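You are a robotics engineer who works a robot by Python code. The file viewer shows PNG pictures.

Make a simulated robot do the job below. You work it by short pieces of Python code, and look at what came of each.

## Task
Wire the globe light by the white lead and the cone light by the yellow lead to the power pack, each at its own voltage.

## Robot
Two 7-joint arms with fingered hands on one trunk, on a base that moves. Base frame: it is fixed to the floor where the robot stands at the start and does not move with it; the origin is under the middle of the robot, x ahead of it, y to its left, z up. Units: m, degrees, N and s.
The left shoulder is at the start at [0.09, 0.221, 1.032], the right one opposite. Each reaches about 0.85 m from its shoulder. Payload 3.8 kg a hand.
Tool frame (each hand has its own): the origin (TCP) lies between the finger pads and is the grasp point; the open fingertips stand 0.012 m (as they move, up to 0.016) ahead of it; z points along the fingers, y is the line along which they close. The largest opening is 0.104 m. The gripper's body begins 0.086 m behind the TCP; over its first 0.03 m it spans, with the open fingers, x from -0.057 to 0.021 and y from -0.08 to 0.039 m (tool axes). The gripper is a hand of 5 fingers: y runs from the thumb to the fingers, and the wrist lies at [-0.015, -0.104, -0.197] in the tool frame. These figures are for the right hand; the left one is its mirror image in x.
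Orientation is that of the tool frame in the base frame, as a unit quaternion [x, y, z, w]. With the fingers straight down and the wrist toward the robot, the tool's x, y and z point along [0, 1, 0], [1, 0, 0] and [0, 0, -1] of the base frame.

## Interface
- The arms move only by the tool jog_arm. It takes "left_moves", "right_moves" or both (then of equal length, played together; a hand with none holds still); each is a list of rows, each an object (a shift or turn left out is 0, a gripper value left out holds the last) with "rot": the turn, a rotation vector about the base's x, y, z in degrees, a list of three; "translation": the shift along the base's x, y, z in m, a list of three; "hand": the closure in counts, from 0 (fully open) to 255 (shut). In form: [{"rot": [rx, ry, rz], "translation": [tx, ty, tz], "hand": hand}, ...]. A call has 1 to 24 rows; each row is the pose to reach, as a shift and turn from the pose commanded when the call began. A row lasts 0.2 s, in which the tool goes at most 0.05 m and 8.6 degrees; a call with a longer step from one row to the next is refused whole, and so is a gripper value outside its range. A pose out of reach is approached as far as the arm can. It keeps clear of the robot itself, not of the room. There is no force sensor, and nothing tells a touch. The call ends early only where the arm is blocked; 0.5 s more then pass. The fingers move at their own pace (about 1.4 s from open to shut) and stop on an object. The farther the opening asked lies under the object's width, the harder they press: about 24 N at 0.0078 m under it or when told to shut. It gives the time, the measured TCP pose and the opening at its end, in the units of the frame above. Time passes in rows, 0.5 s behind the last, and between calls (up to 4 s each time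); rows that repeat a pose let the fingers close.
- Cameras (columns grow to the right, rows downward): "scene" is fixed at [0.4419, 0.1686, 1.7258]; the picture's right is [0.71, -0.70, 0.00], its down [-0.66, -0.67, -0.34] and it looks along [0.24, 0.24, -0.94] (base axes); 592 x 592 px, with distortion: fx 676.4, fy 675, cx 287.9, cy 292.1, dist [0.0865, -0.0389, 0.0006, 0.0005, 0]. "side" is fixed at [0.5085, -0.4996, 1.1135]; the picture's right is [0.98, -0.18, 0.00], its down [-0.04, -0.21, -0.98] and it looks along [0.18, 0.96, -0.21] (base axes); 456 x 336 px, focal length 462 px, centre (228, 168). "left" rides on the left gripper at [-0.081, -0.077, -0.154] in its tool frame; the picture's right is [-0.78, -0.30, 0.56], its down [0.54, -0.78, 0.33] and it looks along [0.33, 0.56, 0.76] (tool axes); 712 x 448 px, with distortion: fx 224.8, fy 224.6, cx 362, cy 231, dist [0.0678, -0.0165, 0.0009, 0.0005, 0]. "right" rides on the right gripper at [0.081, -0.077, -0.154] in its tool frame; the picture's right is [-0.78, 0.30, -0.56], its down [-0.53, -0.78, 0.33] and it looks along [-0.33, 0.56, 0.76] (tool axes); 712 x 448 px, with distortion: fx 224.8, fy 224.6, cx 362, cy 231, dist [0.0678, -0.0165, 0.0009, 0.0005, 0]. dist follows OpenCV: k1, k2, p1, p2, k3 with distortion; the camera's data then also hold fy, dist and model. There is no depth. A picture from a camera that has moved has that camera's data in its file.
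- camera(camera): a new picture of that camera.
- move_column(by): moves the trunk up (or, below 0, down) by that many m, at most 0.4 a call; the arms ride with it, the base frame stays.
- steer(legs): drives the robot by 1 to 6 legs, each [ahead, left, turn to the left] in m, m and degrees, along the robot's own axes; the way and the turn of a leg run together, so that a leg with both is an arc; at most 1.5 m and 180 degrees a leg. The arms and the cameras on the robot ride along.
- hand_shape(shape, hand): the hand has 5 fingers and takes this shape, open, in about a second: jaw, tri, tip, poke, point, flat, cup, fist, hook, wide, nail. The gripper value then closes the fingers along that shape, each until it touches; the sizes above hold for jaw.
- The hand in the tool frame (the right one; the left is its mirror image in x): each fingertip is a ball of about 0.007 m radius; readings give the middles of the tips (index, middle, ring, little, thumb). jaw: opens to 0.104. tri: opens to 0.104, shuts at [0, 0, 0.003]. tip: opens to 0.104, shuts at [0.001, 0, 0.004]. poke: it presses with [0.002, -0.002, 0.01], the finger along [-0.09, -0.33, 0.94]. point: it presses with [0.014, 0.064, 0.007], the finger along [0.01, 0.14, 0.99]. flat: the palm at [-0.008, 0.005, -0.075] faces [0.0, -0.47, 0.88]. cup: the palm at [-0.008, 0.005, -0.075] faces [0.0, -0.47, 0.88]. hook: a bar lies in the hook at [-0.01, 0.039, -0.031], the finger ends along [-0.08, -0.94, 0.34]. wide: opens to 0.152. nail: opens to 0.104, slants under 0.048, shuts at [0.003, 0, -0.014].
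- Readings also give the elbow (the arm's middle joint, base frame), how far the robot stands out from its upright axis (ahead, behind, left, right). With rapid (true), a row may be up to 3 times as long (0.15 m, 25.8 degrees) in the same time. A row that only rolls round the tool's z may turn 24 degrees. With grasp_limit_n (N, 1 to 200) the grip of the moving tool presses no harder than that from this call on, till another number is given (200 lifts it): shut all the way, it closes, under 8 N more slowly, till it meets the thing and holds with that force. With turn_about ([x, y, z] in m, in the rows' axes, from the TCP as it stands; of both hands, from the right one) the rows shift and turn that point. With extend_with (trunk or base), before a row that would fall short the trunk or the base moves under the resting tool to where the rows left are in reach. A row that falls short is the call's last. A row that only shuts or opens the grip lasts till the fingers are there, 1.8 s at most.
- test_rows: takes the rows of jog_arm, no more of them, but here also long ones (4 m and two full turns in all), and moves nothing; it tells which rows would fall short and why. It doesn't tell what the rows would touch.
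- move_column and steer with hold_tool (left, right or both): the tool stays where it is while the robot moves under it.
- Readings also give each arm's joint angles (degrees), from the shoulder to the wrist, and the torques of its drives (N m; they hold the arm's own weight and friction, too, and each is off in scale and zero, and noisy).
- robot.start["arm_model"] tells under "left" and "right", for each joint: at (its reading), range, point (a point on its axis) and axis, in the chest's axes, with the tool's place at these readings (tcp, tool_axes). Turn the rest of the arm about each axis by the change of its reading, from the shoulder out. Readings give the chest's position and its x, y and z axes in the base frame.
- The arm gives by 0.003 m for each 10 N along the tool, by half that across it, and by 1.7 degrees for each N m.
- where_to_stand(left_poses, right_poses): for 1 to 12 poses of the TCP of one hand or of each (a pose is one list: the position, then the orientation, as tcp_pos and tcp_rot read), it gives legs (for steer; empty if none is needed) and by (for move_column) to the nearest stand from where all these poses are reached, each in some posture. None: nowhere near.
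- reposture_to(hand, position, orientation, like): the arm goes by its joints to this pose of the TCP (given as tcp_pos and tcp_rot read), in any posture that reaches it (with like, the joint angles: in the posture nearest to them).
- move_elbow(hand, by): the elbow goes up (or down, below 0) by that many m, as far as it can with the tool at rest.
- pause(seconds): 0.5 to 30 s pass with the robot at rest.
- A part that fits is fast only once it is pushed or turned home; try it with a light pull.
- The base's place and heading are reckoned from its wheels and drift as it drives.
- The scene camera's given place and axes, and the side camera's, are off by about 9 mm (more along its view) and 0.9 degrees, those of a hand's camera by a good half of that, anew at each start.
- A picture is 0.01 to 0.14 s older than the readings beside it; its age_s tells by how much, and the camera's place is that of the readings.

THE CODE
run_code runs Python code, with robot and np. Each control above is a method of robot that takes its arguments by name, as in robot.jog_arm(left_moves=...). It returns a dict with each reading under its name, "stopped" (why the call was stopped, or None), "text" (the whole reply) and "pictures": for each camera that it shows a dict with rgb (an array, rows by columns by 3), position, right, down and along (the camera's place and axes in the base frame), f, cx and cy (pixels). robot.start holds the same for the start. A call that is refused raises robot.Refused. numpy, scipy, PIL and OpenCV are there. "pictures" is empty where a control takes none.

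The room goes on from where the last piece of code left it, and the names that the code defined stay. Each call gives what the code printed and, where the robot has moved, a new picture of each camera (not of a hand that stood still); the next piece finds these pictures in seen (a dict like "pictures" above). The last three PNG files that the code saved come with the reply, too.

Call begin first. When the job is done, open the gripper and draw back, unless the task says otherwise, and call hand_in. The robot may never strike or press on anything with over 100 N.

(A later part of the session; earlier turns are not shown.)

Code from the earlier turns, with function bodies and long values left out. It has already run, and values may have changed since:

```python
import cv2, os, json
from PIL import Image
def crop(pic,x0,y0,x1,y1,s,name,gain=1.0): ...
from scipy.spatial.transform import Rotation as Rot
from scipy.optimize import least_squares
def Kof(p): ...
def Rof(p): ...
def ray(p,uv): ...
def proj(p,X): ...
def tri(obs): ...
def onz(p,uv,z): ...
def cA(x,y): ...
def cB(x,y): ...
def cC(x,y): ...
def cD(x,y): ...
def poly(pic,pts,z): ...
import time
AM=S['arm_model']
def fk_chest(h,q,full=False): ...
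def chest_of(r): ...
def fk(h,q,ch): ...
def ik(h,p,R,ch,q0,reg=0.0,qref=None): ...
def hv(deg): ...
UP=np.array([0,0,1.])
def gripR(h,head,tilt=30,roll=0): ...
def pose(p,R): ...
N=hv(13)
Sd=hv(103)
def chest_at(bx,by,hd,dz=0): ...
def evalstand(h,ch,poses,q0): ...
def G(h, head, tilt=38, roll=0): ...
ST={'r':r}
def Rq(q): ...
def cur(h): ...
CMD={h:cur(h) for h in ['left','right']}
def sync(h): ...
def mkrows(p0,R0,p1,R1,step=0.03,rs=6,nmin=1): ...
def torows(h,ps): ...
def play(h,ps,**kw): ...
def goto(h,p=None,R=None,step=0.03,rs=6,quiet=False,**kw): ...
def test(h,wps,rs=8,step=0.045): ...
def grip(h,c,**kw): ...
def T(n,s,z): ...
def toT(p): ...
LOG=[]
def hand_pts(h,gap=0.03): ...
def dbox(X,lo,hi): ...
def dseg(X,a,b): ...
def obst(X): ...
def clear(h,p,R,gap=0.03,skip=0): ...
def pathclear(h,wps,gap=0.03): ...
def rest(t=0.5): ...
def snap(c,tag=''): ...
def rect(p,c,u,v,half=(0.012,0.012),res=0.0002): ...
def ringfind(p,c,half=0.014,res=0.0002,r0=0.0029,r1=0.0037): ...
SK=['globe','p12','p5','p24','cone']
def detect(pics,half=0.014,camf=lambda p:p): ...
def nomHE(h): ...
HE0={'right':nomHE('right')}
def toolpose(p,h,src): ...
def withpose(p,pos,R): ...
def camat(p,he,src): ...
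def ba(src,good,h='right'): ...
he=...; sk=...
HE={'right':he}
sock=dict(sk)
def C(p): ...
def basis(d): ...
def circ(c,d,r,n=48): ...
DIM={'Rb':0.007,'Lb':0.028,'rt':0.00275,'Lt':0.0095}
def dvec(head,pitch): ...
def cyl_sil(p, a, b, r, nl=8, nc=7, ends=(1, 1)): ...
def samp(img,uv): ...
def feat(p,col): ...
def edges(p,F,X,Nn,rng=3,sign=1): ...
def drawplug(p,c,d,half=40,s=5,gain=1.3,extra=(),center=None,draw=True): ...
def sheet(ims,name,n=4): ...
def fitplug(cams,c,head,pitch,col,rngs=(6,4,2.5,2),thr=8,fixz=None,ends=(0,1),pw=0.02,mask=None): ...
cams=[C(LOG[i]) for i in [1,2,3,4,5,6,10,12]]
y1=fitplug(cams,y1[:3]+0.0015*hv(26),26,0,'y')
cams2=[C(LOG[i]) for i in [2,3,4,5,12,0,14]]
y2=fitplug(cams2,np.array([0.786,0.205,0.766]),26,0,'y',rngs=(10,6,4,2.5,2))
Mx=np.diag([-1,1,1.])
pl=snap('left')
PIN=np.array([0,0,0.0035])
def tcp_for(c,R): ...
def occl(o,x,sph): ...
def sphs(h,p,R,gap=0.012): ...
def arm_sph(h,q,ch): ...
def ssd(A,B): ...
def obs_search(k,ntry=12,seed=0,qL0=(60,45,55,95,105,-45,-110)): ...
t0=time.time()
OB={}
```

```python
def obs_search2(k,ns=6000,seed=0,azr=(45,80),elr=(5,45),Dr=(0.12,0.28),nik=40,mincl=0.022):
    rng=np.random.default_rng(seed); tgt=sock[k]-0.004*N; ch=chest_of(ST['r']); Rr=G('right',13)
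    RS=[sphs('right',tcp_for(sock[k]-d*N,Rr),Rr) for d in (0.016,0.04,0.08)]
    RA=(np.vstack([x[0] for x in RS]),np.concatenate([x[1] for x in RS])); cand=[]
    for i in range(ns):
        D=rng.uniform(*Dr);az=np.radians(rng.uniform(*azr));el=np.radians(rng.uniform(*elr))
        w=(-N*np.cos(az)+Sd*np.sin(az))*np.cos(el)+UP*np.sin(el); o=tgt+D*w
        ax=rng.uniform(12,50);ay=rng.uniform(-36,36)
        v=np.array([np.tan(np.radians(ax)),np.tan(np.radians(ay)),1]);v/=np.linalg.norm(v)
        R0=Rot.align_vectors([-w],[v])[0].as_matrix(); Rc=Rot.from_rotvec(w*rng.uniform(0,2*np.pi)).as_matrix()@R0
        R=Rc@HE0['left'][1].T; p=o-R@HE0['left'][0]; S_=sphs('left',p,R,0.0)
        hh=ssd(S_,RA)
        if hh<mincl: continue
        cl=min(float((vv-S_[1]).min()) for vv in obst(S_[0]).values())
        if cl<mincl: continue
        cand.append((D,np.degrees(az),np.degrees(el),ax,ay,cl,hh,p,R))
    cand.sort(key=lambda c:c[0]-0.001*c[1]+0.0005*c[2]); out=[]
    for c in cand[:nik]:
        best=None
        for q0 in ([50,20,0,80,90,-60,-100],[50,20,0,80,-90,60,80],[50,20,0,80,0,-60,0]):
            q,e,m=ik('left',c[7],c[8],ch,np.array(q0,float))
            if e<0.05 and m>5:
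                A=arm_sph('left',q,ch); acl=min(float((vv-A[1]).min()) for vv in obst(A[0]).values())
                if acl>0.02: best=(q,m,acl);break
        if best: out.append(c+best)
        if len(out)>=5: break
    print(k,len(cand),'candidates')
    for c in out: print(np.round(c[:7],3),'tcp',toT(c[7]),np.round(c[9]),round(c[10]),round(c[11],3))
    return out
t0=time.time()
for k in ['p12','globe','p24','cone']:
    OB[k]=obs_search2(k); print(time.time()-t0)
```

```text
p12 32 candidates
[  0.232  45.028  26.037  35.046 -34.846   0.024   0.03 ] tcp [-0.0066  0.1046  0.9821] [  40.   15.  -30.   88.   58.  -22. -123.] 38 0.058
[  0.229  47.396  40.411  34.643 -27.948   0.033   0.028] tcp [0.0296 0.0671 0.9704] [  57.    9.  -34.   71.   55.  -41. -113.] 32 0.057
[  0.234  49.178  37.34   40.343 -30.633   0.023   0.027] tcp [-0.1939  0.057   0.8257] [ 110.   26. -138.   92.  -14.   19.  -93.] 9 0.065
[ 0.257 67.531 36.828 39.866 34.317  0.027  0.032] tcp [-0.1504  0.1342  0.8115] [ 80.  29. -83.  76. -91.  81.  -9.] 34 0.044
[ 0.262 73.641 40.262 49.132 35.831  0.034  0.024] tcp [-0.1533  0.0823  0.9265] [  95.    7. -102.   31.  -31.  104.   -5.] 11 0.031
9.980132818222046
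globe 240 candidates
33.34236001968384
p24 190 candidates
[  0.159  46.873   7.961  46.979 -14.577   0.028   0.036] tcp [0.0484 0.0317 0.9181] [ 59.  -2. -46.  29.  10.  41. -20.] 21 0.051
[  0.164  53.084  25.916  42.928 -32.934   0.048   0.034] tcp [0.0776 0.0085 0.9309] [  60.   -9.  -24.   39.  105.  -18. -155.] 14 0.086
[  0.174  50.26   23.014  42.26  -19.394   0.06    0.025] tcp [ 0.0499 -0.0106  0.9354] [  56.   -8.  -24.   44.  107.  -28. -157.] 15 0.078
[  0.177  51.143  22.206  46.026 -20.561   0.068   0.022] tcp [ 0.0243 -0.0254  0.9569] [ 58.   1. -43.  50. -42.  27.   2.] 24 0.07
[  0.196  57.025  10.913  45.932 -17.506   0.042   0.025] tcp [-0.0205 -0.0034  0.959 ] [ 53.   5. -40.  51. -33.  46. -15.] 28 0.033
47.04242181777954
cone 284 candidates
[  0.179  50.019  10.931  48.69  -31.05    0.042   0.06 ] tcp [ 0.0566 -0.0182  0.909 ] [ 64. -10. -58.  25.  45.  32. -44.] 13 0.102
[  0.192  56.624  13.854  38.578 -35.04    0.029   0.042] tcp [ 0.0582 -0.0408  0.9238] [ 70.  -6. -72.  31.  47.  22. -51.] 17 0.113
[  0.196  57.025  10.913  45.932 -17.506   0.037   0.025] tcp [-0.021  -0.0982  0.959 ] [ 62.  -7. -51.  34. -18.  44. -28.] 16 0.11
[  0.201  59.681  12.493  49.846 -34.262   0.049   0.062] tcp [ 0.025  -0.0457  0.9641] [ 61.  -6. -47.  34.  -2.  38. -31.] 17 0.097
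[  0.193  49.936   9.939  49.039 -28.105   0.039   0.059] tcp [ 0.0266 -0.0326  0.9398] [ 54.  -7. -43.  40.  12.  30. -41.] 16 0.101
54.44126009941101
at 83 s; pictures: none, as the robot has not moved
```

```python
goto('right',T(-0.2,-0.25,0.95),G('right',13))
r=robot.hand_shape(shape='tip',hand='left'); ST['r']=r; grip('left',235)
print(toT(cur('left')[0]))
wps=[(T(-0.25,0.2,1.12),G('left',25,15)),(T(-0.14,0.04,0.95),G('left',13,38))]
print(pathclear('left',wps)); test('left',wps)
```

```text
right at [0.7301 0.0697 0.9495] err mm [ 0.9 -0.3 -0.5] deg [-0.12 -0.09  0.08] q [79.2, 91.4, -76.8, 109.4, -55.3, 44.3, 78.3] elbow [0.3511, -0.2007, 1.1473] gap 0.0354
left gap 0.0103 tips [-0.0019, 0.0077, 0.0028] [0.0004, -0.0112, 0.0019] None
[-0.2992  0.5203  1.1417]
{'table': 0.18, 'pack': 0.17, 'gbox': 0.176, 'cbox': 0.211, 'knobs': 0.185, 'globe': 0.158, 'cone': 0.192, 'sign': 0.147}
every row is in reach
left fingertips at the last pose, as now bent (base frame): [[0.725, 0.36, 0.947], [0.701, 0.365, 0.994], [0.707, 0.37, 1.01], [0.712, 0.372, 1.021], [0.722, 0.377, 0.949]]
at 88 s; pictures: scene, right, left, side
```

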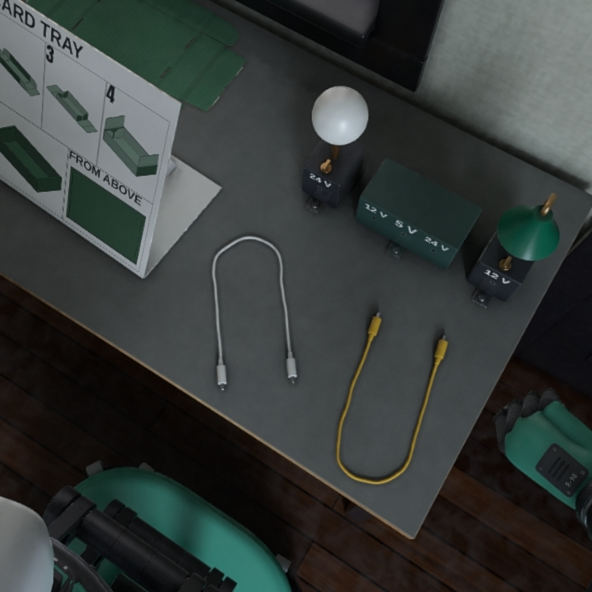

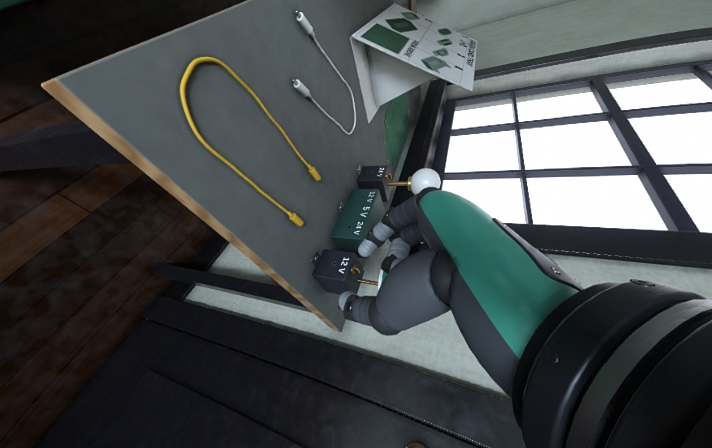

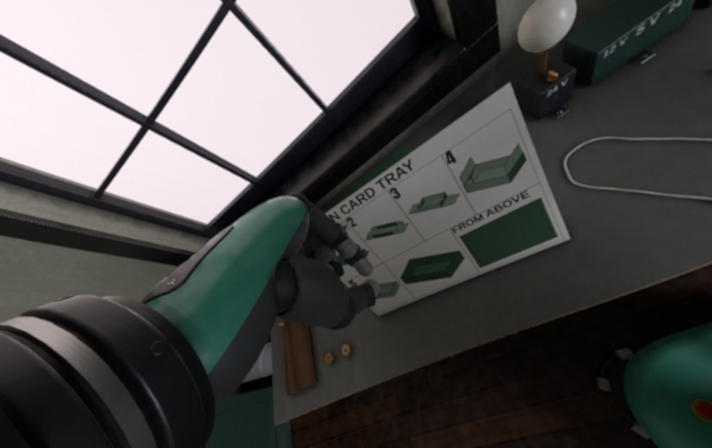

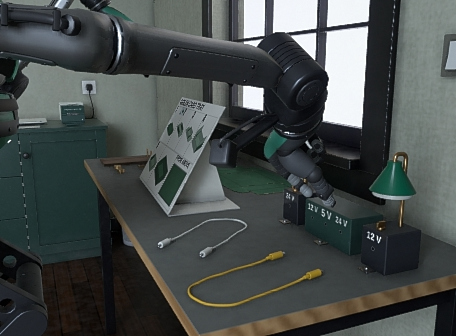

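```python
for w_ in wps: goto('left',*w_)
def armclear(h):
    r=ST['r']; A=arm_sph(h,r[h+'_joint angles'],chest_of(r)); return {k:round(float((v-A[1]).min()),3) for k,v in obst(A[0]).items() if (v-A[1]).min()<0.08}
print(armclear('left'))
viewsL=[(-0.08,0.0,0.89,13,38,0),(-0.05,-0.05,0.86,13,38,0),(-0.06,-0.12,0.88,0,35,10),(-0.05,-0.02,0.9,-10,45,0),(-0.06,0.04,0.88,25,35,15),(-0.06,0.08,0.9,30,45,20),(-0.1,0.02,0.93,13,55,-10),(-0.1,-0.04,0.88,30,25,15),(-0.14,0.04,0.95,13,38,0)]
calL=[]
for n,s,z,hd,tl,rl in viewsL:
    wp=(T(n,s,z),G('left',hd,tl,rl)); c=pathclear('left',[wp],0.012)
    if min(c.values())<0.025: print('skip',n,s,z,c); continue
    r=goto('left',*wp,quiet=True); 
    if r['stopped']: break
    rest(0.6); p=snap('left','cal'); calL.append(p)
    print(p['id'],np.round((cur('left')[0]-wp[0])*1000,1),p['left_q'],armclear('left'))
sheet([p['rgb'][:,220:620] for p in calL],'a.png',5)
obsL,vis=detect(calL); Image.fromarray(vis).save('b.png')
```

```text
left at [0.5805 0.4989 1.1207] err mm [1.2 1.7 0.7] deg [-0.16  0.02  0.03] q [76.2, 42.3, -32.5, 114.0, 88.2, -95.2, -20.8] elbow [0.331, 0.736, 1.0855] gap 0.01
left at [0.719  0.3642 0.9515] err mm [-3.4 -1.8  1.5] deg [-0.1   0.06 -0.04] q [64.0, 24.5, -55.6, 102.5, 51.5, -62.1, -40.1] elbow [0.3691, 0.6595, 1.0037] gap 0.01
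{}
16 [ 1.3  1.8 -0.6] [65.1, 13.1, -59.0, 79.3, 51.5, -51.7, -50.0] {}
17 [ 2.9  1.1 -1. ] [68.0, 0.3, -60.4, 58.4, 52.8, -44.7, -56.8] {}
18 [ 2.7 -2.  -1.8] [82.9, -21.1, -66.3, 24.5, 72.2, -49.0, -80.5] {}
19 [ 3.  -0.3  0.1] [77.5, 11.5, -71.0, 60.2, 96.3, -43.3, -97.5] {}
20 [ 2.3 -0.7 -0.1] [89.4, 11.6, -90.1, 69.9, 60.7, -52.7, -27.6] {}
21 [ 4.2 -0.7 -1.8] [92.1, 16.8, -93.5, 79.6, 49.2, -57.0, -19.6] {}
22 [4.4 1.2 1. ] [78.2, 31.6, -84.8, 98.7, 24.9, -26.7, -7.4] {}
23 [ 2.6 -0.4  0.9] [89.9, -3.1, -88.5, 57.4, 66.0, -59.8, -19.3] {}
24 [ 3.5 -0.6  0.6] [89.7, 32.3, -85.5, 101.4, 62.7, -43.4, -26.3] {}
at 113 s; pictures: scene, left, side, a.png, b.png
```

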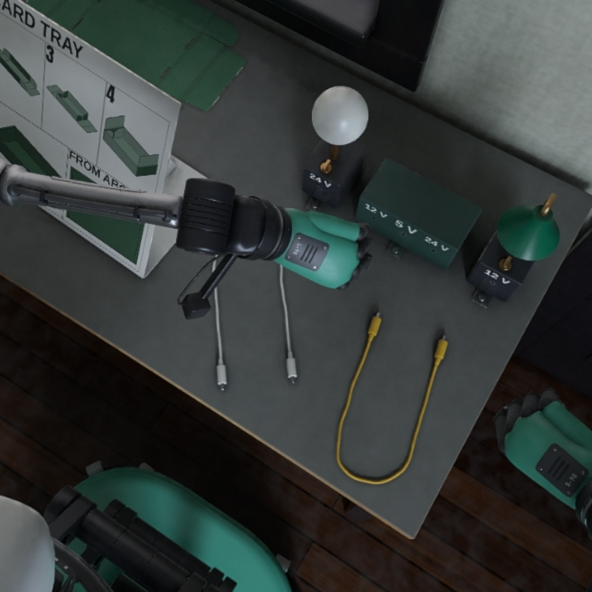

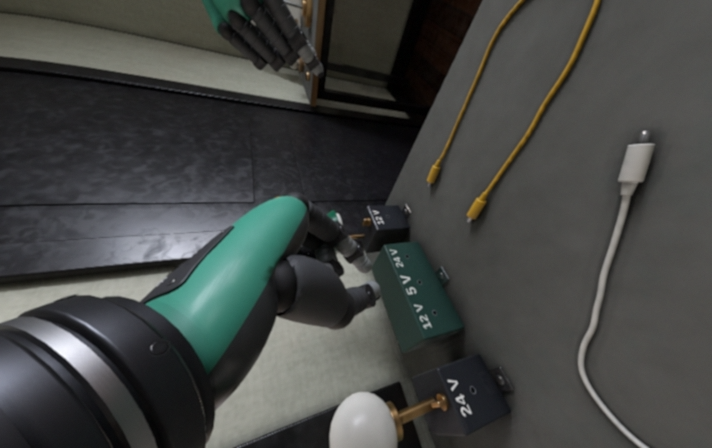

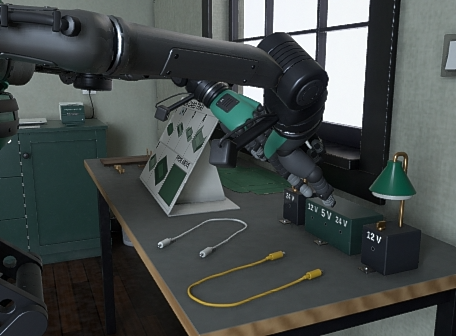

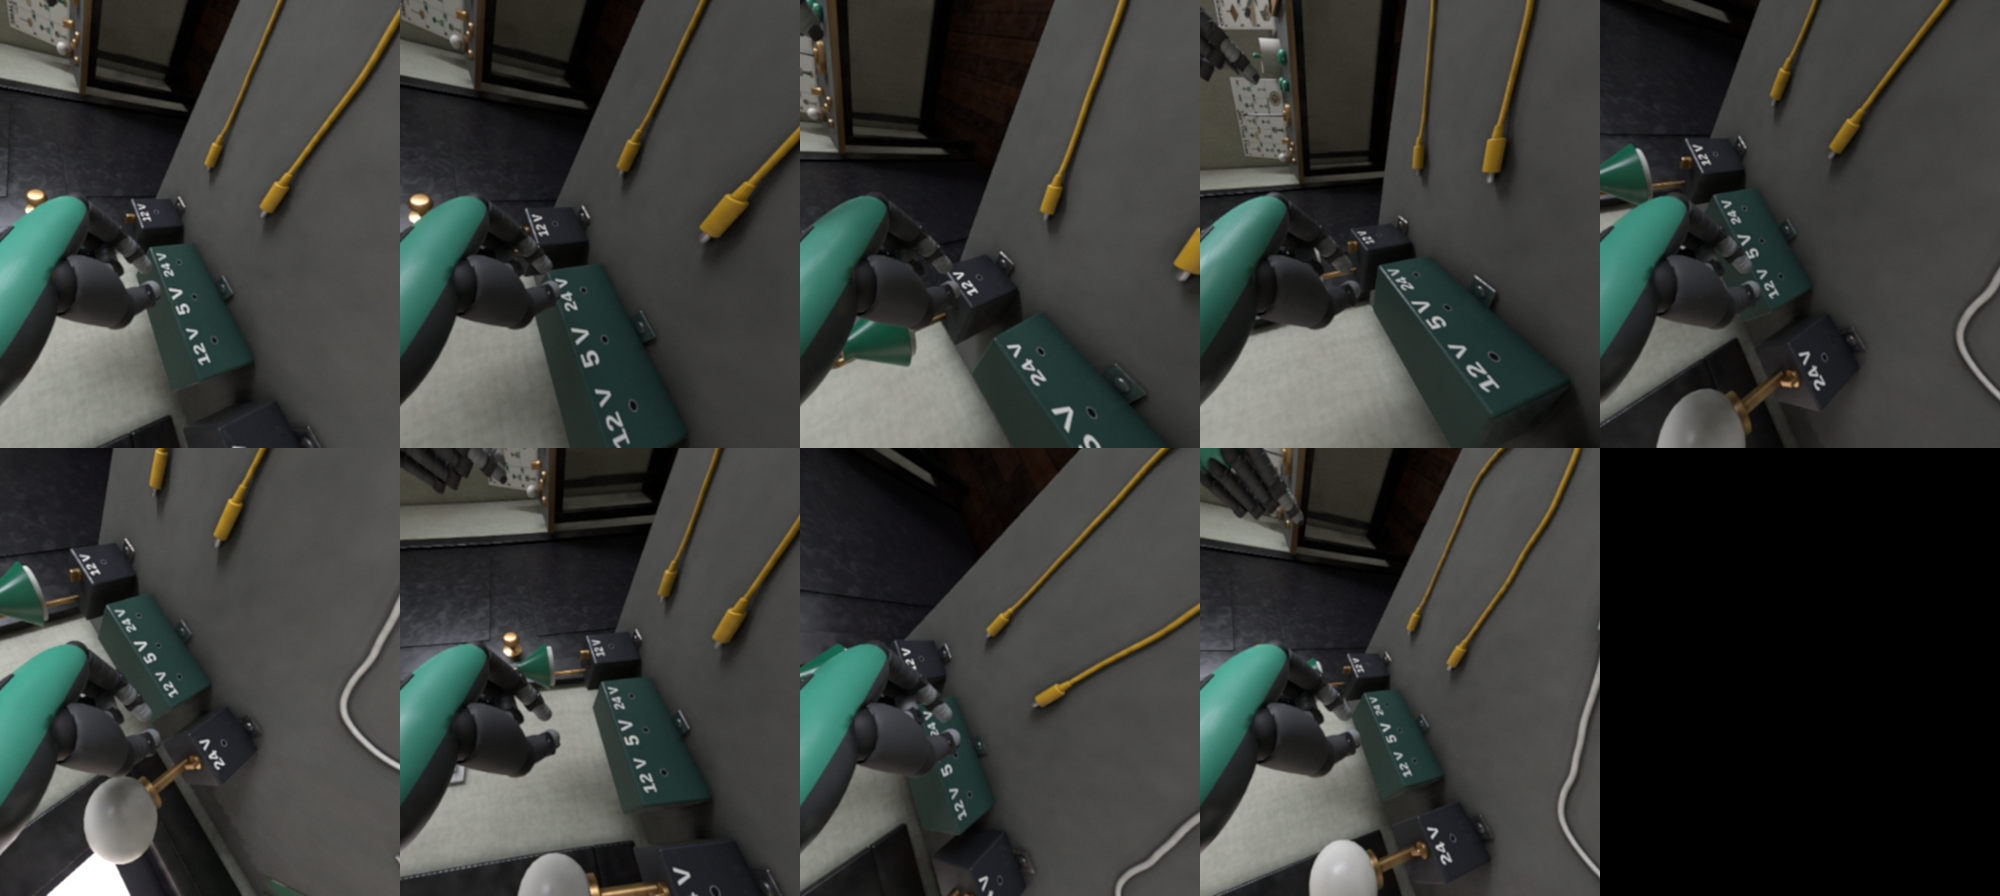

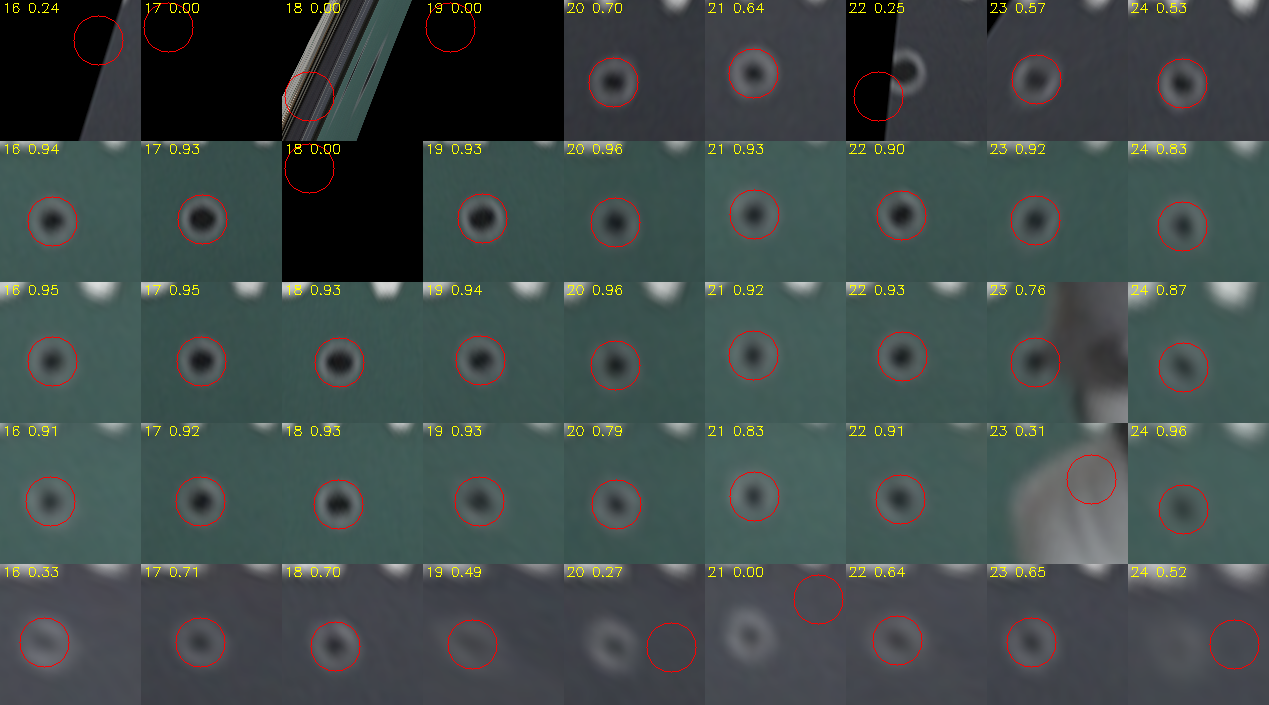

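```python
goodL=[o for o in obsL if o[3]>0.55 and not (o[0]==23 and o[1]=='p5')]
heL,skL,s=ba('avg',goodL,'left')
def ba_fixed(good,h):
    def un(x): return (HE0[h][0]+x[:3],HE0[h][1]@Rot.from_rotvec(x[3:6]).as_matrix())
    def f(x):
        he=un(x); cams={i:camat(LOG[i],he,'avg') for i in set(o[0] for o in good)}
        return np.r_[np.concatenate([proj(cams[i],sock[k])-uv for i,k,uv,m in good]),x[:3]/0.004*0.5,x[3:6]/0.008*0.5]
    s=least_squares(f,np.zeros(6),x_scale=0.001); print('rms',np.sqrt(np.mean(s.fun[:-6]**2)),s.x[:3]*1000,np.degrees(s.x[3:])); return un(s.x)
print(np.array([toT(sock[k]) for k in SK]))
HE['left']=ba_fixed(goodL,'left')
cams=[C(p) for p in calL if p['id']!=18]
a=fitplug(cams,y1[:3],25,0,'y'); b=fitplug(cams,y2[:3],25,0,'y'); print((a-y1)*[1000,1000,1000,1,1],(b-y2)*[1000,1000,1000,1,1])
sheet([drawplug(p,y1[:3],dvec(y1[3],0)) for p in cams],'a.png')
```

```text
avg rms 0.331 he [-1.0905  0.5699 -3.872 ] [-0.0118 -0.0501  0.0692] sd [0.6987 0.6885 0.4724]
[[-0.0016  0.1471  0.8005]
 [-0.0012  0.0523  0.8   ]
 [-0.0009  0.0021  0.7997]
 [-0.0011 -0.0479  0.7995]
 [-0.0028 -0.1418  0.8007]]
[[-0.0001  0.1449  0.8001]
 [-0.0001  0.0499  0.8   ]
 [ 0.      0.      0.8   ]
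 [-0.0001 -0.0499  0.7998]
 [-0.0006 -0.1447  0.7999]]
rms 0.4435971830361185 [ 0.6857  1.7206 -3.7756] [0.2286 0.0325 0.0509]
fit [ 0.7425  0.2963  0.7674 24.8405  1.1453] T [-0.1361 -0.0325  0.7674] med res 0.37 n 189
fit [ 0.7843  0.2056  0.7671 26.7758  2.4576] T [-0.1158 -0.1302  0.7671] med res 0.29 n 189
[-1.473   0.7949  1.5471 -0.599   0.1018] [-1.5772  0.5199  1.0667  1.7459  3.1898]
at 113 s; pictures: a.png
```

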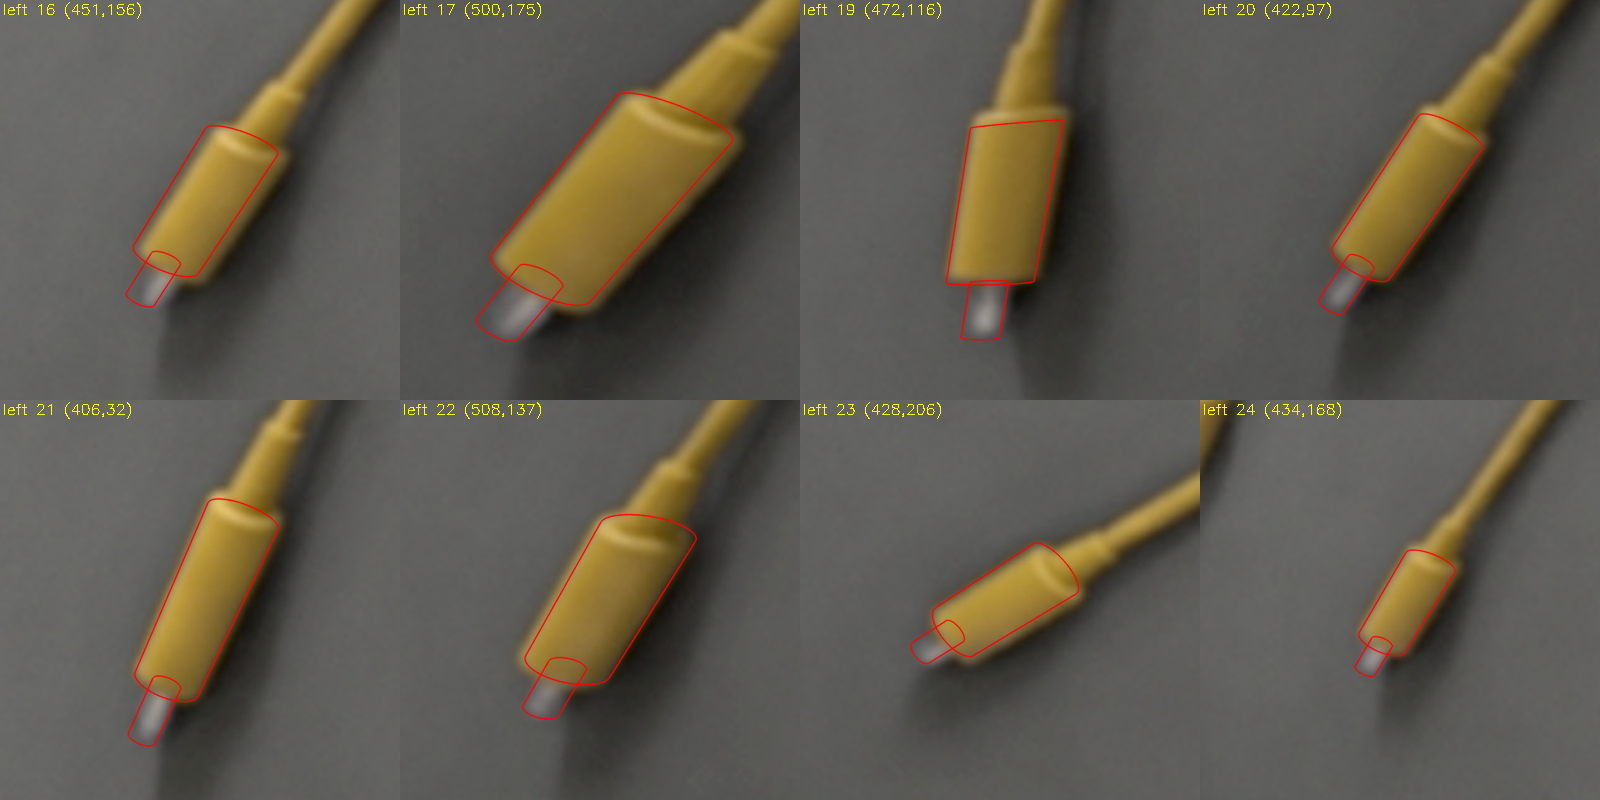

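```python
# label patches: templates from the best right-hand views, in the plane of the fronts
LAB={}
ims=[]
for k,vid in zip(SK,[9,9,7,6,2]):
    p=C(LOG[vid]); uv,mx,_,X=ringfind(p,sock[k],0.008)
    im,a,b=rect(p,X+UP*0.012,-Sd,-UP,(0.03,0.028),0.0002); ims.append(np.clip(im,0,255).astype(np.uint8))
sheet(ims,'a.png',5)
```

```text
at 113 s; pictures: a.png
```

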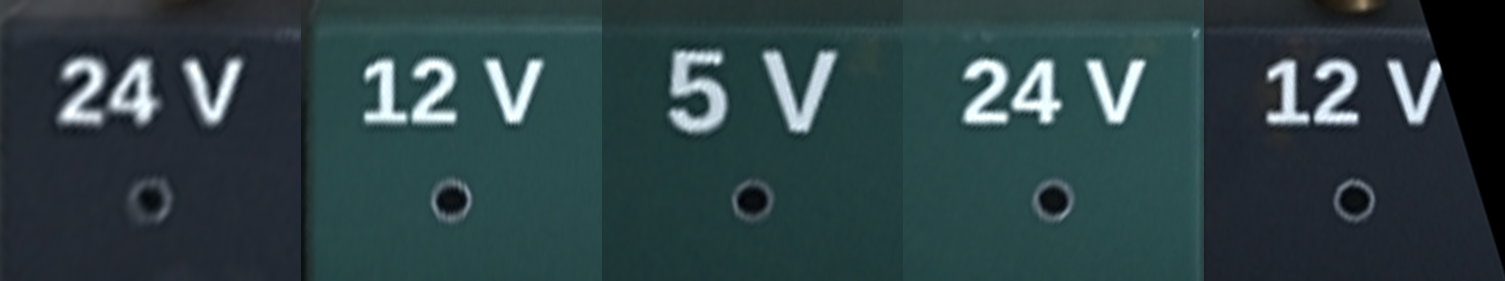

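```python
FE={}  # name -> [point, template]
src={'globe':3,'p12':1,'p5':2,'p24':3,'cone':1}
for k in SK:
    g=ims[src[k]].astype(np.float32).mean(2)
    for nm,cx,hw in ((('d',95,38),('v',197,42)) if k=='p5' else (('d',109,56),('v',213,36))):
        t=g[92-48:92+49,cx-hw:cx+hw+1]
        FE[k+nm]=[sock[k]+Sd*(150-cx)*0.0002+UP*(200-92)*0.0002,t]
for k in SK: FE[k]=[sock[k].copy(),None]
def findfe(p,name,rng=0.004,res=0.0002):
    c,t=FE[name]
    v=Rof(p).T@(c-p['position'])
    if v[2]<0.03 or abs(v[0]/v[2])>1.7 or abs(v[1]/v[2])>1.1: return None
    uv=proj(p,c); H,W=p['rgb'].shape[:2]
    if not(12<uv[0]<W-12 and 12<uv[1]<H-12): return None
    if t is None:
        uv,mx,_,_=ringfind(p,c,0.0055+rng); return (uv,mx) if mx>(0.6 if name in('globe','cone') else 0.82) else None
    hh,hw=t.shape[0]//2,t.shape[1]//2; k=int(rng/res)
    im,a,b=rect(p,c,-Sd,-UP,((hw+k)*res,(hh+k)*res),res)
    if im.max(2).min()<1: return None
    mmpx=np.linalg.norm(c-p['position'])/p['f']
    tt=cv2.GaussianBlur(t,(0,0),0.4*mmpx/res*(1.8 if p.get('cam')=='left' else 1))
    m=cv2.matchTemplate(im.mean(2),tt,cv2.TM_CCOEFF_NORMED); _,mx,_,(j,i)=cv2.minMaxLoc(m)
    if not(0<i<m.shape[0]-1 and 0<j<m.shape[1]-1) or mx<0.88: return None
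    sub=lambda f0,f1,f2:0.5*(f0-f2)/(f0-2*f1+f2)
    return proj(p,c-Sd*(j+sub(*m[i,j-1:j+2])-k)*res-UP*(i+sub(*m[i-1:i+2,j])-k)*res),mx
def fproj(p,pos,R,X):
    Xc=(X-pos)@R; x=Xc[:,0]/Xc[:,2];y=Xc[:,1]/Xc[:,2]; K,d=Kof(p); r2=x*x+y*y; g=1+d[0]*r2+d[1]*r2*r2
    return np.stack([K[0,0]*(x*g+2*d[2]*x*y+d[3]*(r2+2*x*x))+K[0,2],K[1,1]*(y*g+d[2]*(r2+2*y*y)+2*d[3]*x*y)+K[1,2]],1)
V=[p for p in LOG if p['tag']=='cal']; names=list(FE)
FO=[]
for p in V:
    q=C(p); o=[(names.index(nm),findfe(q,nm)) for nm in names]; o=[(i,x[0]) for i,x in o if x]; FO.append((np.array([i for i,_ in o]),np.array([u for _,u in o])))
print([len(f[0]) for f in FO])
TP=[toolpose(p,p['cam'],'avg') for p in V]; Fy=[feat(p,'y') for p in V]
P0=np.array([FE[n][0] for n in names]); nF=len(names); nV=len(V)
def unpack(x):
    he={h:(HE0[h][0]+x[6*i:6*i+3],HE0[h][1]@Rot.from_rotvec(x[6*i+3:6*i+6]).as_matrix()) for i,h in enumerate(['right','left'])}
    pts=P0+x[12:12+3*nF].reshape(-1,3); pl=x[12+3*nF:22+3*nF].reshape(2,5); dv=x[22+3*nF:].reshape(nV,6); cams=[]
    for p,(t,R),d in zip(V,TP,dv):
        R=Rot.from_rotvec(d[3:]).as_matrix()@R; e=he[p['cam']]; cams.append((t+d[:3]+R@e[0],R@e[1]))
    return he,pts,pl,dv,cams
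def silp(pos,y):
    d=dvec(np.degrees(y[3]),np.degrees(y[4])); return cyl_sil({'position':pos},y[:3]-d*DIM['Lb']/2,y[:3]+d*DIM['Lb']/2,DIM['Rb'],nl=4,nc=3,ends=(0,1))
x=np.zeros(22+3*nF+6*nV)
for i,h in enumerate(['right','left']): x[6*i:6*i+3]=HE[h][0]-HE0[h][0]; x[6*i+3:6*i+6]=Rot.from_matrix(HE0[h][1].T@HE[h][1]).as_rotvec()
x[12+3*nF:22+3*nF]=np.r_[y1[:3],np.radians(y1[3]),0,y2[:3],np.radians(y2[3]),0]
from scipy.sparse import lil_matrix
t0=time.time()
for rg in (4,2.5):
    he,pts,pl,dv,cams=unpack(x); ED=[]
    for vi,(p,(pos,R)) in enumerate(zip(V,cams)):
        for j in range(2):
            v=R.T@(pl[j][:3]-pos)
            if v[2]<0.03 or abs(v[0]/v[2])>1.5 or abs(v[1]/v[2])>0.95: continue
            E,n2,g=edges(withpose(p,pos,R),Fy[vi],*silp(pos,pl[j]),rng=rg)
            if (g>8).sum()>6: ED.append((vi,j,E,n2,g>8))
    def f(x):
        he,pts,pl,dv,cams=unpack(x); out=[]
        for p,(pos,R),(ix,uv) in zip(V,cams,FO): out.append((fproj(p,pos,R,pts[ix])-uv).ravel()/0.15)
        for vi,j,E,n2,ok in ED: out.append((((fproj(V[vi],*cams[vi],silp(cams[vi][0],pl[j])[0])-E)*n2).sum(1))[ok]/0.35)
        out+=[(dv/np.array([0.0005]*3+[0.0016]*3)).ravel(),x[:12]/np.array(([0.004]*3+[0.008]*3)*2),pl[:,4]/0.01]
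        return np.concatenate(out)
    s=least_squares(f,x,x_scale=0.001,loss='soft_l1',max_nfev=8); x=s.x
    print(time.time()-t0,s.cost,len(s.fun),np.median(np.abs(s.fun)))
he,pts,pl,dv,cams=unpack(x)
sd=np.sqrt(np.diag(np.linalg.inv(s.jac.T@s.jac)))
print(x[:12]*1000,sd[:12]*1000); print('dv rms',np.sqrt((dv**2).mean(0))*1000)
for n_,q in zip(names,pts): print(n_,toT(q))
print(pl[:,:3],np.degrees(pl[:,3:]))
```

```text
[12, 10, 13, 15, 15, 12, 9, 3, 6, 9, 12, 3, 13, 9, 11, 11, 8, 10, 13, 14, 13, 8, 13]
23.117828607559204 130.9442632527367 1038 0.29736320491606705
54.2324333190918 98.55997525300242 1038 0.268700826675383
[ 0.7603 -2.6472 -2.518  -0.7911 12.1939 -1.3436 -1.4284  1.5509 -3.4274 -1.2419 -5.2792  0.8419] [0.6907 0.5236 0.5939 1.5161 1.6012 1.4131 0.739  0.5598 0.5925 1.5573 1.6567 1.4689]
dv rms [0.299  0.3758 0.4062 0.6152 0.4968 0.7393]
globed [-0.0001  0.1544  0.8217]
globev [-0.0002  0.1334  0.8218]
p12d [-0.0001  0.0593  0.8215]
p12v [-0.0001  0.0383  0.8215]
p5d [-0.0002  0.0119  0.8216]
p5v [-0.0002 -0.0086  0.8216]
p24d [-0.0001 -0.0408  0.8215]
p24v [-0.0001 -0.0618  0.8214]
coned [-0.0001 -0.1359  0.8212]
conev [ 0.     -0.1567  0.8212]
globe [-0.0005  0.1461  0.8002]
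p12 [-0.0005  0.0509  0.8001]
p5 [-0.0004  0.0008  0.8001]
p24 [-0.0004 -0.0492  0.8   ]
cone [-0.0004 -0.1443  0.7998]
[[0.743  0.2963 0.7661]
 [0.785  0.2056 0.7661]] [[25.3045  0.3387]
 [25.2551  0.1173]]
at 113 s; pictures: none, as the robot has not moved
```

```python
HE=he
for n_,q in zip(names,pts): FE[n_][0]=q.copy()
for k in SK: sock[k]=FE[k][0].copy()
y1=np.r_[pl[0,:3],np.degrees(pl[0,3]),0];y2=np.r_[pl[1,:3],np.degrees(pl[1,3]),0]
def localize(p,verbose=True,sp=0.0005,sr=0.0012):
    h=p['cam']; t,R=toolpose(p,h,'avg'); q=C(p); e=HE[h]
    o=[(nm,findfe(q,nm)) for nm in FE]; o=[(nm,x[0]) for nm,x in o if x]
    if not o:
        q['tool']=(t,R); return q
    X=np.array([FE[nm][0] for nm,_ in o]); uv=np.array([u for _,u in o])
    def un(d):
        R2=Rot.from_rotvec(d[3:]).as_matrix()@R; return t+d[:3],R2
    def f(d):
        t2,R2=un(d); return np.r_[(fproj(p,t2+R2@e[0],R2@e[1],X)-uv).ravel()/0.1,d[:3]/sp,d[3:]/sr]
    s=least_squares(f,np.zeros(6),x_scale=0.001,loss='soft_l1'); t2,R2=un(s.x)
    q=withpose(p,t2+R2@e[0],R2@e[1]); q['tool']=(t2,R2)
    if verbose: print('loc',h,len(o),'feat, shift mm',np.round(s.x[:3]*1000,2),'rms px',np.sqrt(np.mean(s.fun[:-6]**2)).round(2)*0.1,'tool-cmd (n,s,z) mm',np.round(NSZ(t2-p[h+'_cmd'][0])*1000,2))
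    return q
def NSZ(v): return np.array([v@N,v@Sd,v[2]])
def obs_search3(tgt,head,rposes,ns=4000,seed=0,azr=(60,110),elr=(5,35),Dr=(0.12,0.26),nik=30,mincl=0.025):
    rng=np.random.default_rng(seed); ch=chest_of(ST['r']); f_=hv(head); l_=hv(head+90)
    RS=[sphs('right',p,R,0.03) for p,R in rposes]
    RA=(np.vstack([x[0] for x in RS]),np.concatenate([x[1] for x in RS])); cand=[]
    for i in range(ns):
        D=rng.uniform(*Dr);az=np.radians(rng.uniform(*azr));el=np.radians(rng.uniform(*elr))
        w=(-f_*np.cos(az)+l_*np.sin(az))*np.cos(el)+UP*np.sin(el); o=tgt+D*w
        ax=rng.uniform(12,50);ay=rng.uniform(-36,36)
        v=np.array([np.tan(np.radians(ax)),np.tan(np.radians(ay)),1]);v/=np.linalg.norm(v)
        R0=Rot.align_vectors([-w],[v])[0].as_matrix(); Rc=Rot.from_rotvec(w*rng.uniform(0,2*np.pi)).as_matrix()@R0
        R=Rc@HE['left'][1].T; p=o-R@HE['left'][0]; S_=sphs('left',p,R,0.0)
        hh=ssd(S_,RA)
        if hh<mincl: continue
        cl=min(float((vv-S_[1]).min()) for vv in obst(S_[0]).values())
        if cl<mincl: continue
        cand.append((D,np.degrees(az),np.degrees(el),ax,ay,cl,hh,p,R))
    cand.sort(key=lambda c:c[0]+0.001*c[2]); out=[]
    for c in cand[:nik]:
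        q,e,m=ik('left',c[7],c[8],ch,np.array(ST['r']['left_joint angles'],float))
        if e<0.05 and m>8:
            A=arm_sph('left',q,ch); acl=min(float((vv-A[1]).min()) for vv in obst(A[0]).values())
            if acl>0.02: out.append(c+(q,m,acl))
        if len(out)>=6: break
    print(len(cand),'candidates')
    for c in out: print(np.round(c[:7],3),'tcp',toT(c[7]),'cam',toT(c[7]+c[8]@HE['left'][0]),np.round(c[9]),round(c[10]),round(c[11],3),'turn',np.degrees(Rot.from_matrix(c[8]@CMD['left'][1].T).magnitude()).round())
    return out
Rp=G('right',y1[3],38)
ob=obs_search3(y1[:3]+0.01*UP,y1[3],[(tcp_for(y1[:3]+dz*UP,Rp),Rp) for dz in (0,0.03,0.06)])
```

```text
105 candidates
[  0.173  97.078  19.742  46.162 -16.395   0.033   0.03 ] tcp [-0.2694 -0.02    0.8579] cam [-0.1505  0.1296  0.8345] [ 70.  28. -90.  78. -33.  60. -61.] 51 0.043 turn 131.0
[  0.186  63.899  14.363  45.506 -30.557   0.03    0.03 ] tcp [-0.0814  0.0682  0.9099] cam [-0.2479  0.1089  0.8223] [  41.   29.  -58.   91. -107.  -18.   91.] 52 0.074 turn 53.0
[ 0.194 80.612 11.537 48.042  5.535  0.03   0.025] tcp [-0.2625 -0.0325  0.8667] cam [-0.2059  0.144   0.8149] [ 73.  32. -97.  88. -17.  43. -47.] 50 0.065 turn 104.0
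[ 0.175 79.828 31.977 38.004 10.116  0.043  0.026] tcp [-0.0495 -0.0242  0.8558] cam [-0.1923  0.1042  0.8685] [ 77.  11. -99.  45.  21.  38.  35.] 34 0.026 turn 48.0
[  0.199  61.359  12.202  49.038 -30.166   0.026   0.081] tcp [-0.079   0.1181  0.8733] cam [-0.2633  0.1145  0.8182] [ 19.  14. -30.  91.  30.   9. -47.] 37 0.064 turn 60.0
[  0.19   75.904  22.902  47.098 -34.733   0.056   0.043] tcp [-0.2775 -0.0518  0.8945] cam [-0.2135  0.1242  0.85  ] [ 71.  35. -98.  98.  -9.  26. -81.] 46 0.102 turn 121.0
at 113 s; pictures: none, as the robot has not moved
```

```python
LOBS=(ob[1][7]+0.02*Sd+0.008*UP,ob[1][8])
print(pathclear('left',[LOBS],0.01)); test('left',[LOBS])
Rp=G('right',y1[3],38)
pk=y1[:3]-0.003*hv(y1[3])
w1_=(tcp_for(pk+0.04*UP,Rp),Rp)
print(pathclear('right',[(T(-0.15,-0.1,0.88),Rp),w1_],0.036))
goto('left',*LOBS); print(armclear('left'))
goto('right',T(-0.15,-0.1,0.88),Rp); goto('right',*w1_); grip('right',185); rest()
pr=snap('right');pl_=snap('left'); qr=localize(pr); ql=localize(pl_)
def tipcircles(q,h='right',tool=None):
    t,R=tool if tool is not None else q[h+'_pose']; out=[]
    for i in (0,4):
        c=t+R@q[h+'_tips'][i]; d=c-q['position']; d/=np.linalg.norm(d); out.append(circ(c,d,0.007))
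    return out
mid=y1[:3]+0.02*UP
sheet([drawplug(qr,y1[:3],dvec(*y1[3:]),60,6,extra=tipcircles(qr,tool=qr['tool']),center=mid),drawplug(ql,y1[:3],dvec(*y1[3:]),60,6,extra=tipcircles(ql,tool=qr['tool']),center=mid)],'a.png')
```

```text
{'table': 0.038, 'pack': 0.102, 'gbox': 0.101, 'cbox': 0.212, 'knobs': 0.107, 'globe': 0.09, 'cone': 0.195, 'sign': 0.039}
every row is in reach
left fingertips at the last pose, as now bent (base frame): [[0.775, 0.417, 0.923], [0.723, 0.431, 0.93], [0.715, 0.442, 0.942], [0.71, 0.449, 0.952], [0.771, 0.436, 0.911]]
{'table': 0.039, 'pack': 0.127, 'gbox': 0.177, 'cbox': 0.133, 'knobs': 0.145, 'globe': 0.2, 'cone': 0.134, 'sign': 0.259}
left at [0.7703 0.4275 0.9174] err mm [ 1.6  1.3 -0.5] deg [-0.16  0.07 -0.09] q [25.5, 18.3, -34.0, 93.0, -21.0, 8.3, -10.0] elbow [0.2483, 0.6056, 0.8826] gap 0.01
{'sign': 0.073}
right at [0.7463 0.2276 0.8793] err mm [ 2.1  0.2 -0.7] deg [-0.1   0.29 -0.01] q [78.9, 65.6, -83.4, 100.9, -65.1, 38.5, 81.4] elbow [0.4565, -0.1389, 1.101] gap 0.0354
right at [0.7397 0.2968 0.8102] err mm [1.4 2.7 1.4] deg [-0.01  0.09 -0.13] q [76.6, 53.4, -90.7, 94.9, -71.8, 27.9, 85.9] elbow [0.4916, -0.0916, 1.0737] gap 0.0354
right gap 0.0277 tips [0.001, 0.017, 0.0029] [-0.0003, -0.017, 0.0015] None
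loc right 3 feat, shift mm [-0.04  0.24  0.22] rms px 0.03 tool-cmd (n,s,z) mm [1.35 1.75 0.32]
loc left 11 feat, shift mm [ 0.51 -0.64 -0.55] rms px 0.08700000000000001 tool-cmd (n,s,z) mm [ 0.87 -0.53 -0.7 ]
at 120 s; pictures: scene, right, left, side, a.png
```

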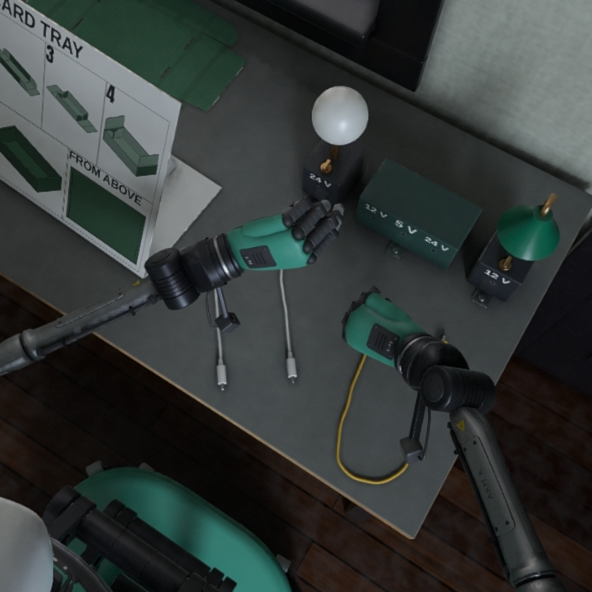

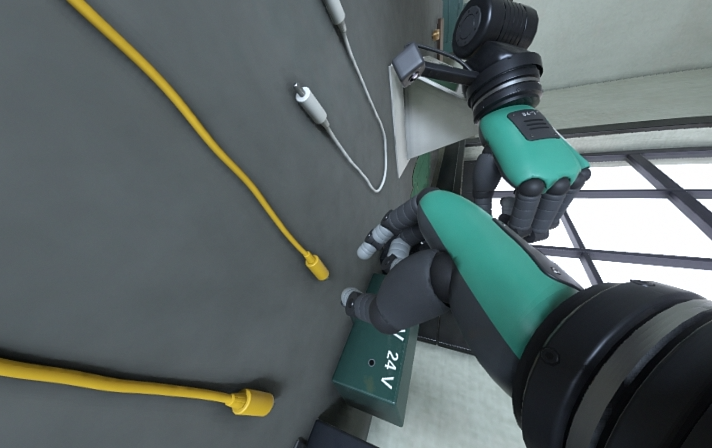

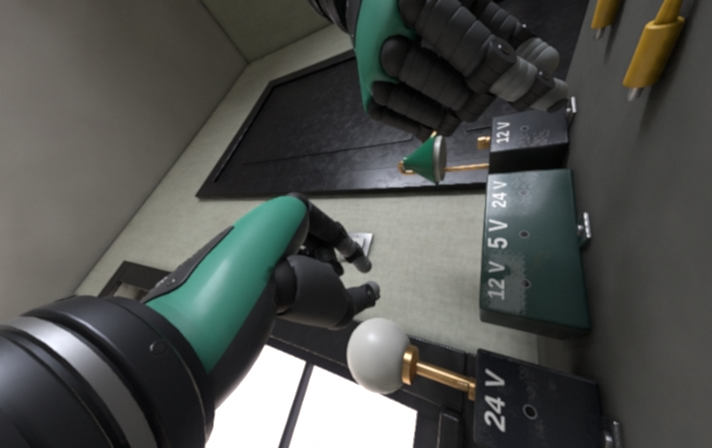

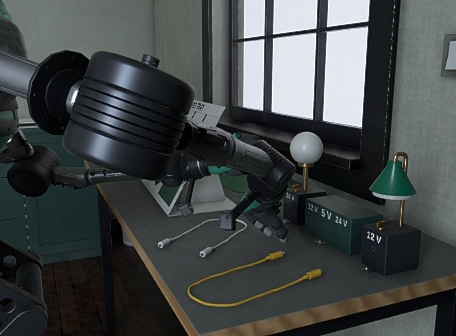

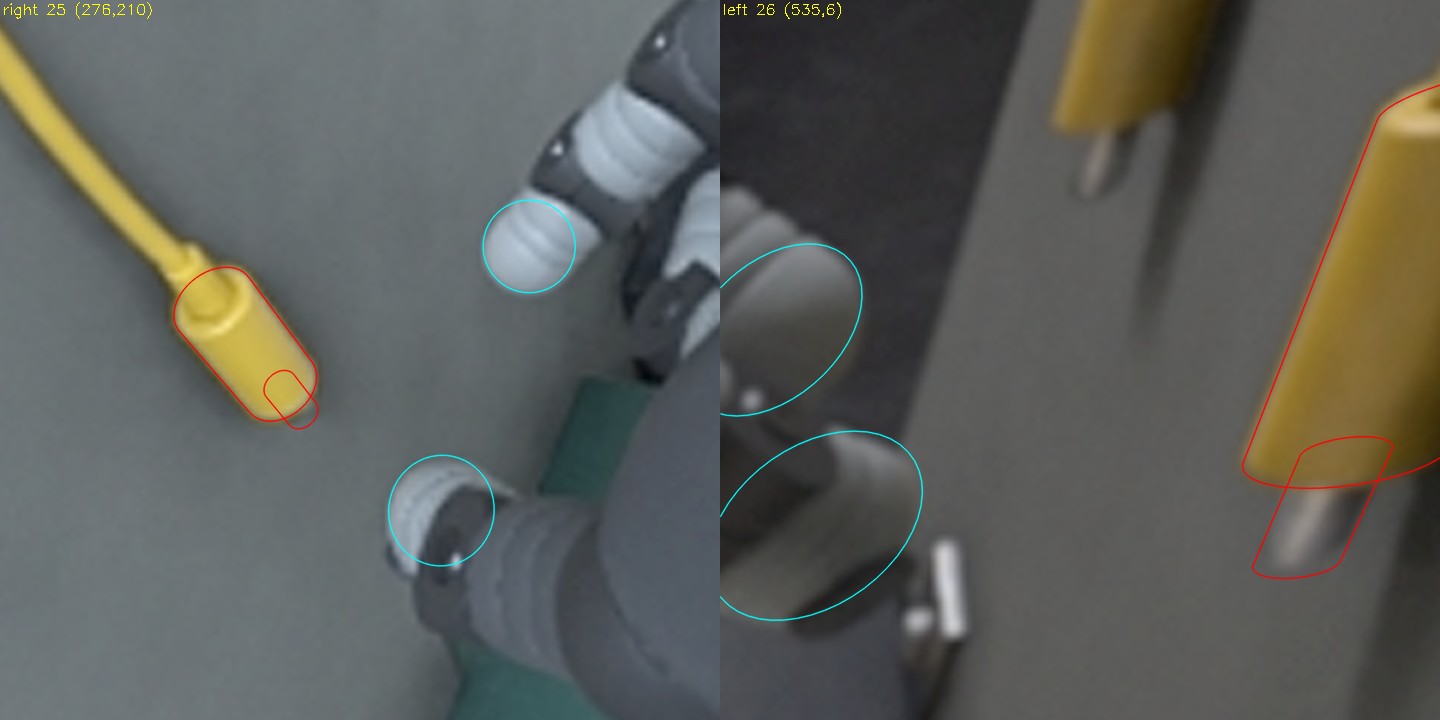

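```python
def look(c=None,d=None,half=60,s=6,center=None,name='a.png',cams=('right','left')):
    rest(0.5); ps=[snap(k) for k in cams]; qs=[localize(p) for p in ps]; tool=qs[0]['tool']
    ctr=center if center is not None else tool[0]+tool[1]@PIN
    tips=np.array([tool[0]+tool[1]@qs[0]['right_tips'][i] for i in (0,4)]); print('tips T',toT(tips),'gap',ST['r']['right_finger_gap'])
    sheet([drawplug(q,c,d,half,s,extra=tipcircles(q,tool=tool),center=ctr,draw=c is not None) for q in qs],name)
    return qs
off=np.array([1.35,1.75,0.3])/1000
offw=off[0]*N+off[1]*Sd+off[2]*UP
goto('right',tcp_for(pk+0.005*UP,Rp)-offw*0.7,Rp,step=0.01)
qs=look(y1[:3],dvec(*y1[3:]))
print('plug pinch target T',toT(pk))
```

```text
right at [0.7374 0.294  0.773 ] err mm [-0.3  1.3 -0.6] deg [ 0.09  0.11 -0.1 ] q [71.9, 51.7, -89.9, 91.4, -69.8, 25.8, 80.2] elbow [0.4915, -0.0843, 1.0552] gap 0.0293
loc right 6 feat, shift mm [-0.13  0.12  0.41] rms px 0.043000000000000003 tool-cmd (n,s,z) mm [0.24 1.49 0.15]
loc left 11 feat, shift mm [ 0.52 -0.67 -0.56] rms px 0.082 tool-cmd (n,s,z) mm [ 0.9  -0.46 -0.77]
tips T [[-0.1435 -0.0121  0.7707]
 [-0.1353 -0.0541  0.7715]] gap 0.0293
plug pinch target T [-0.1386 -0.0332  0.7661]
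at 122 s; pictures: scene, right, side, a.png
```

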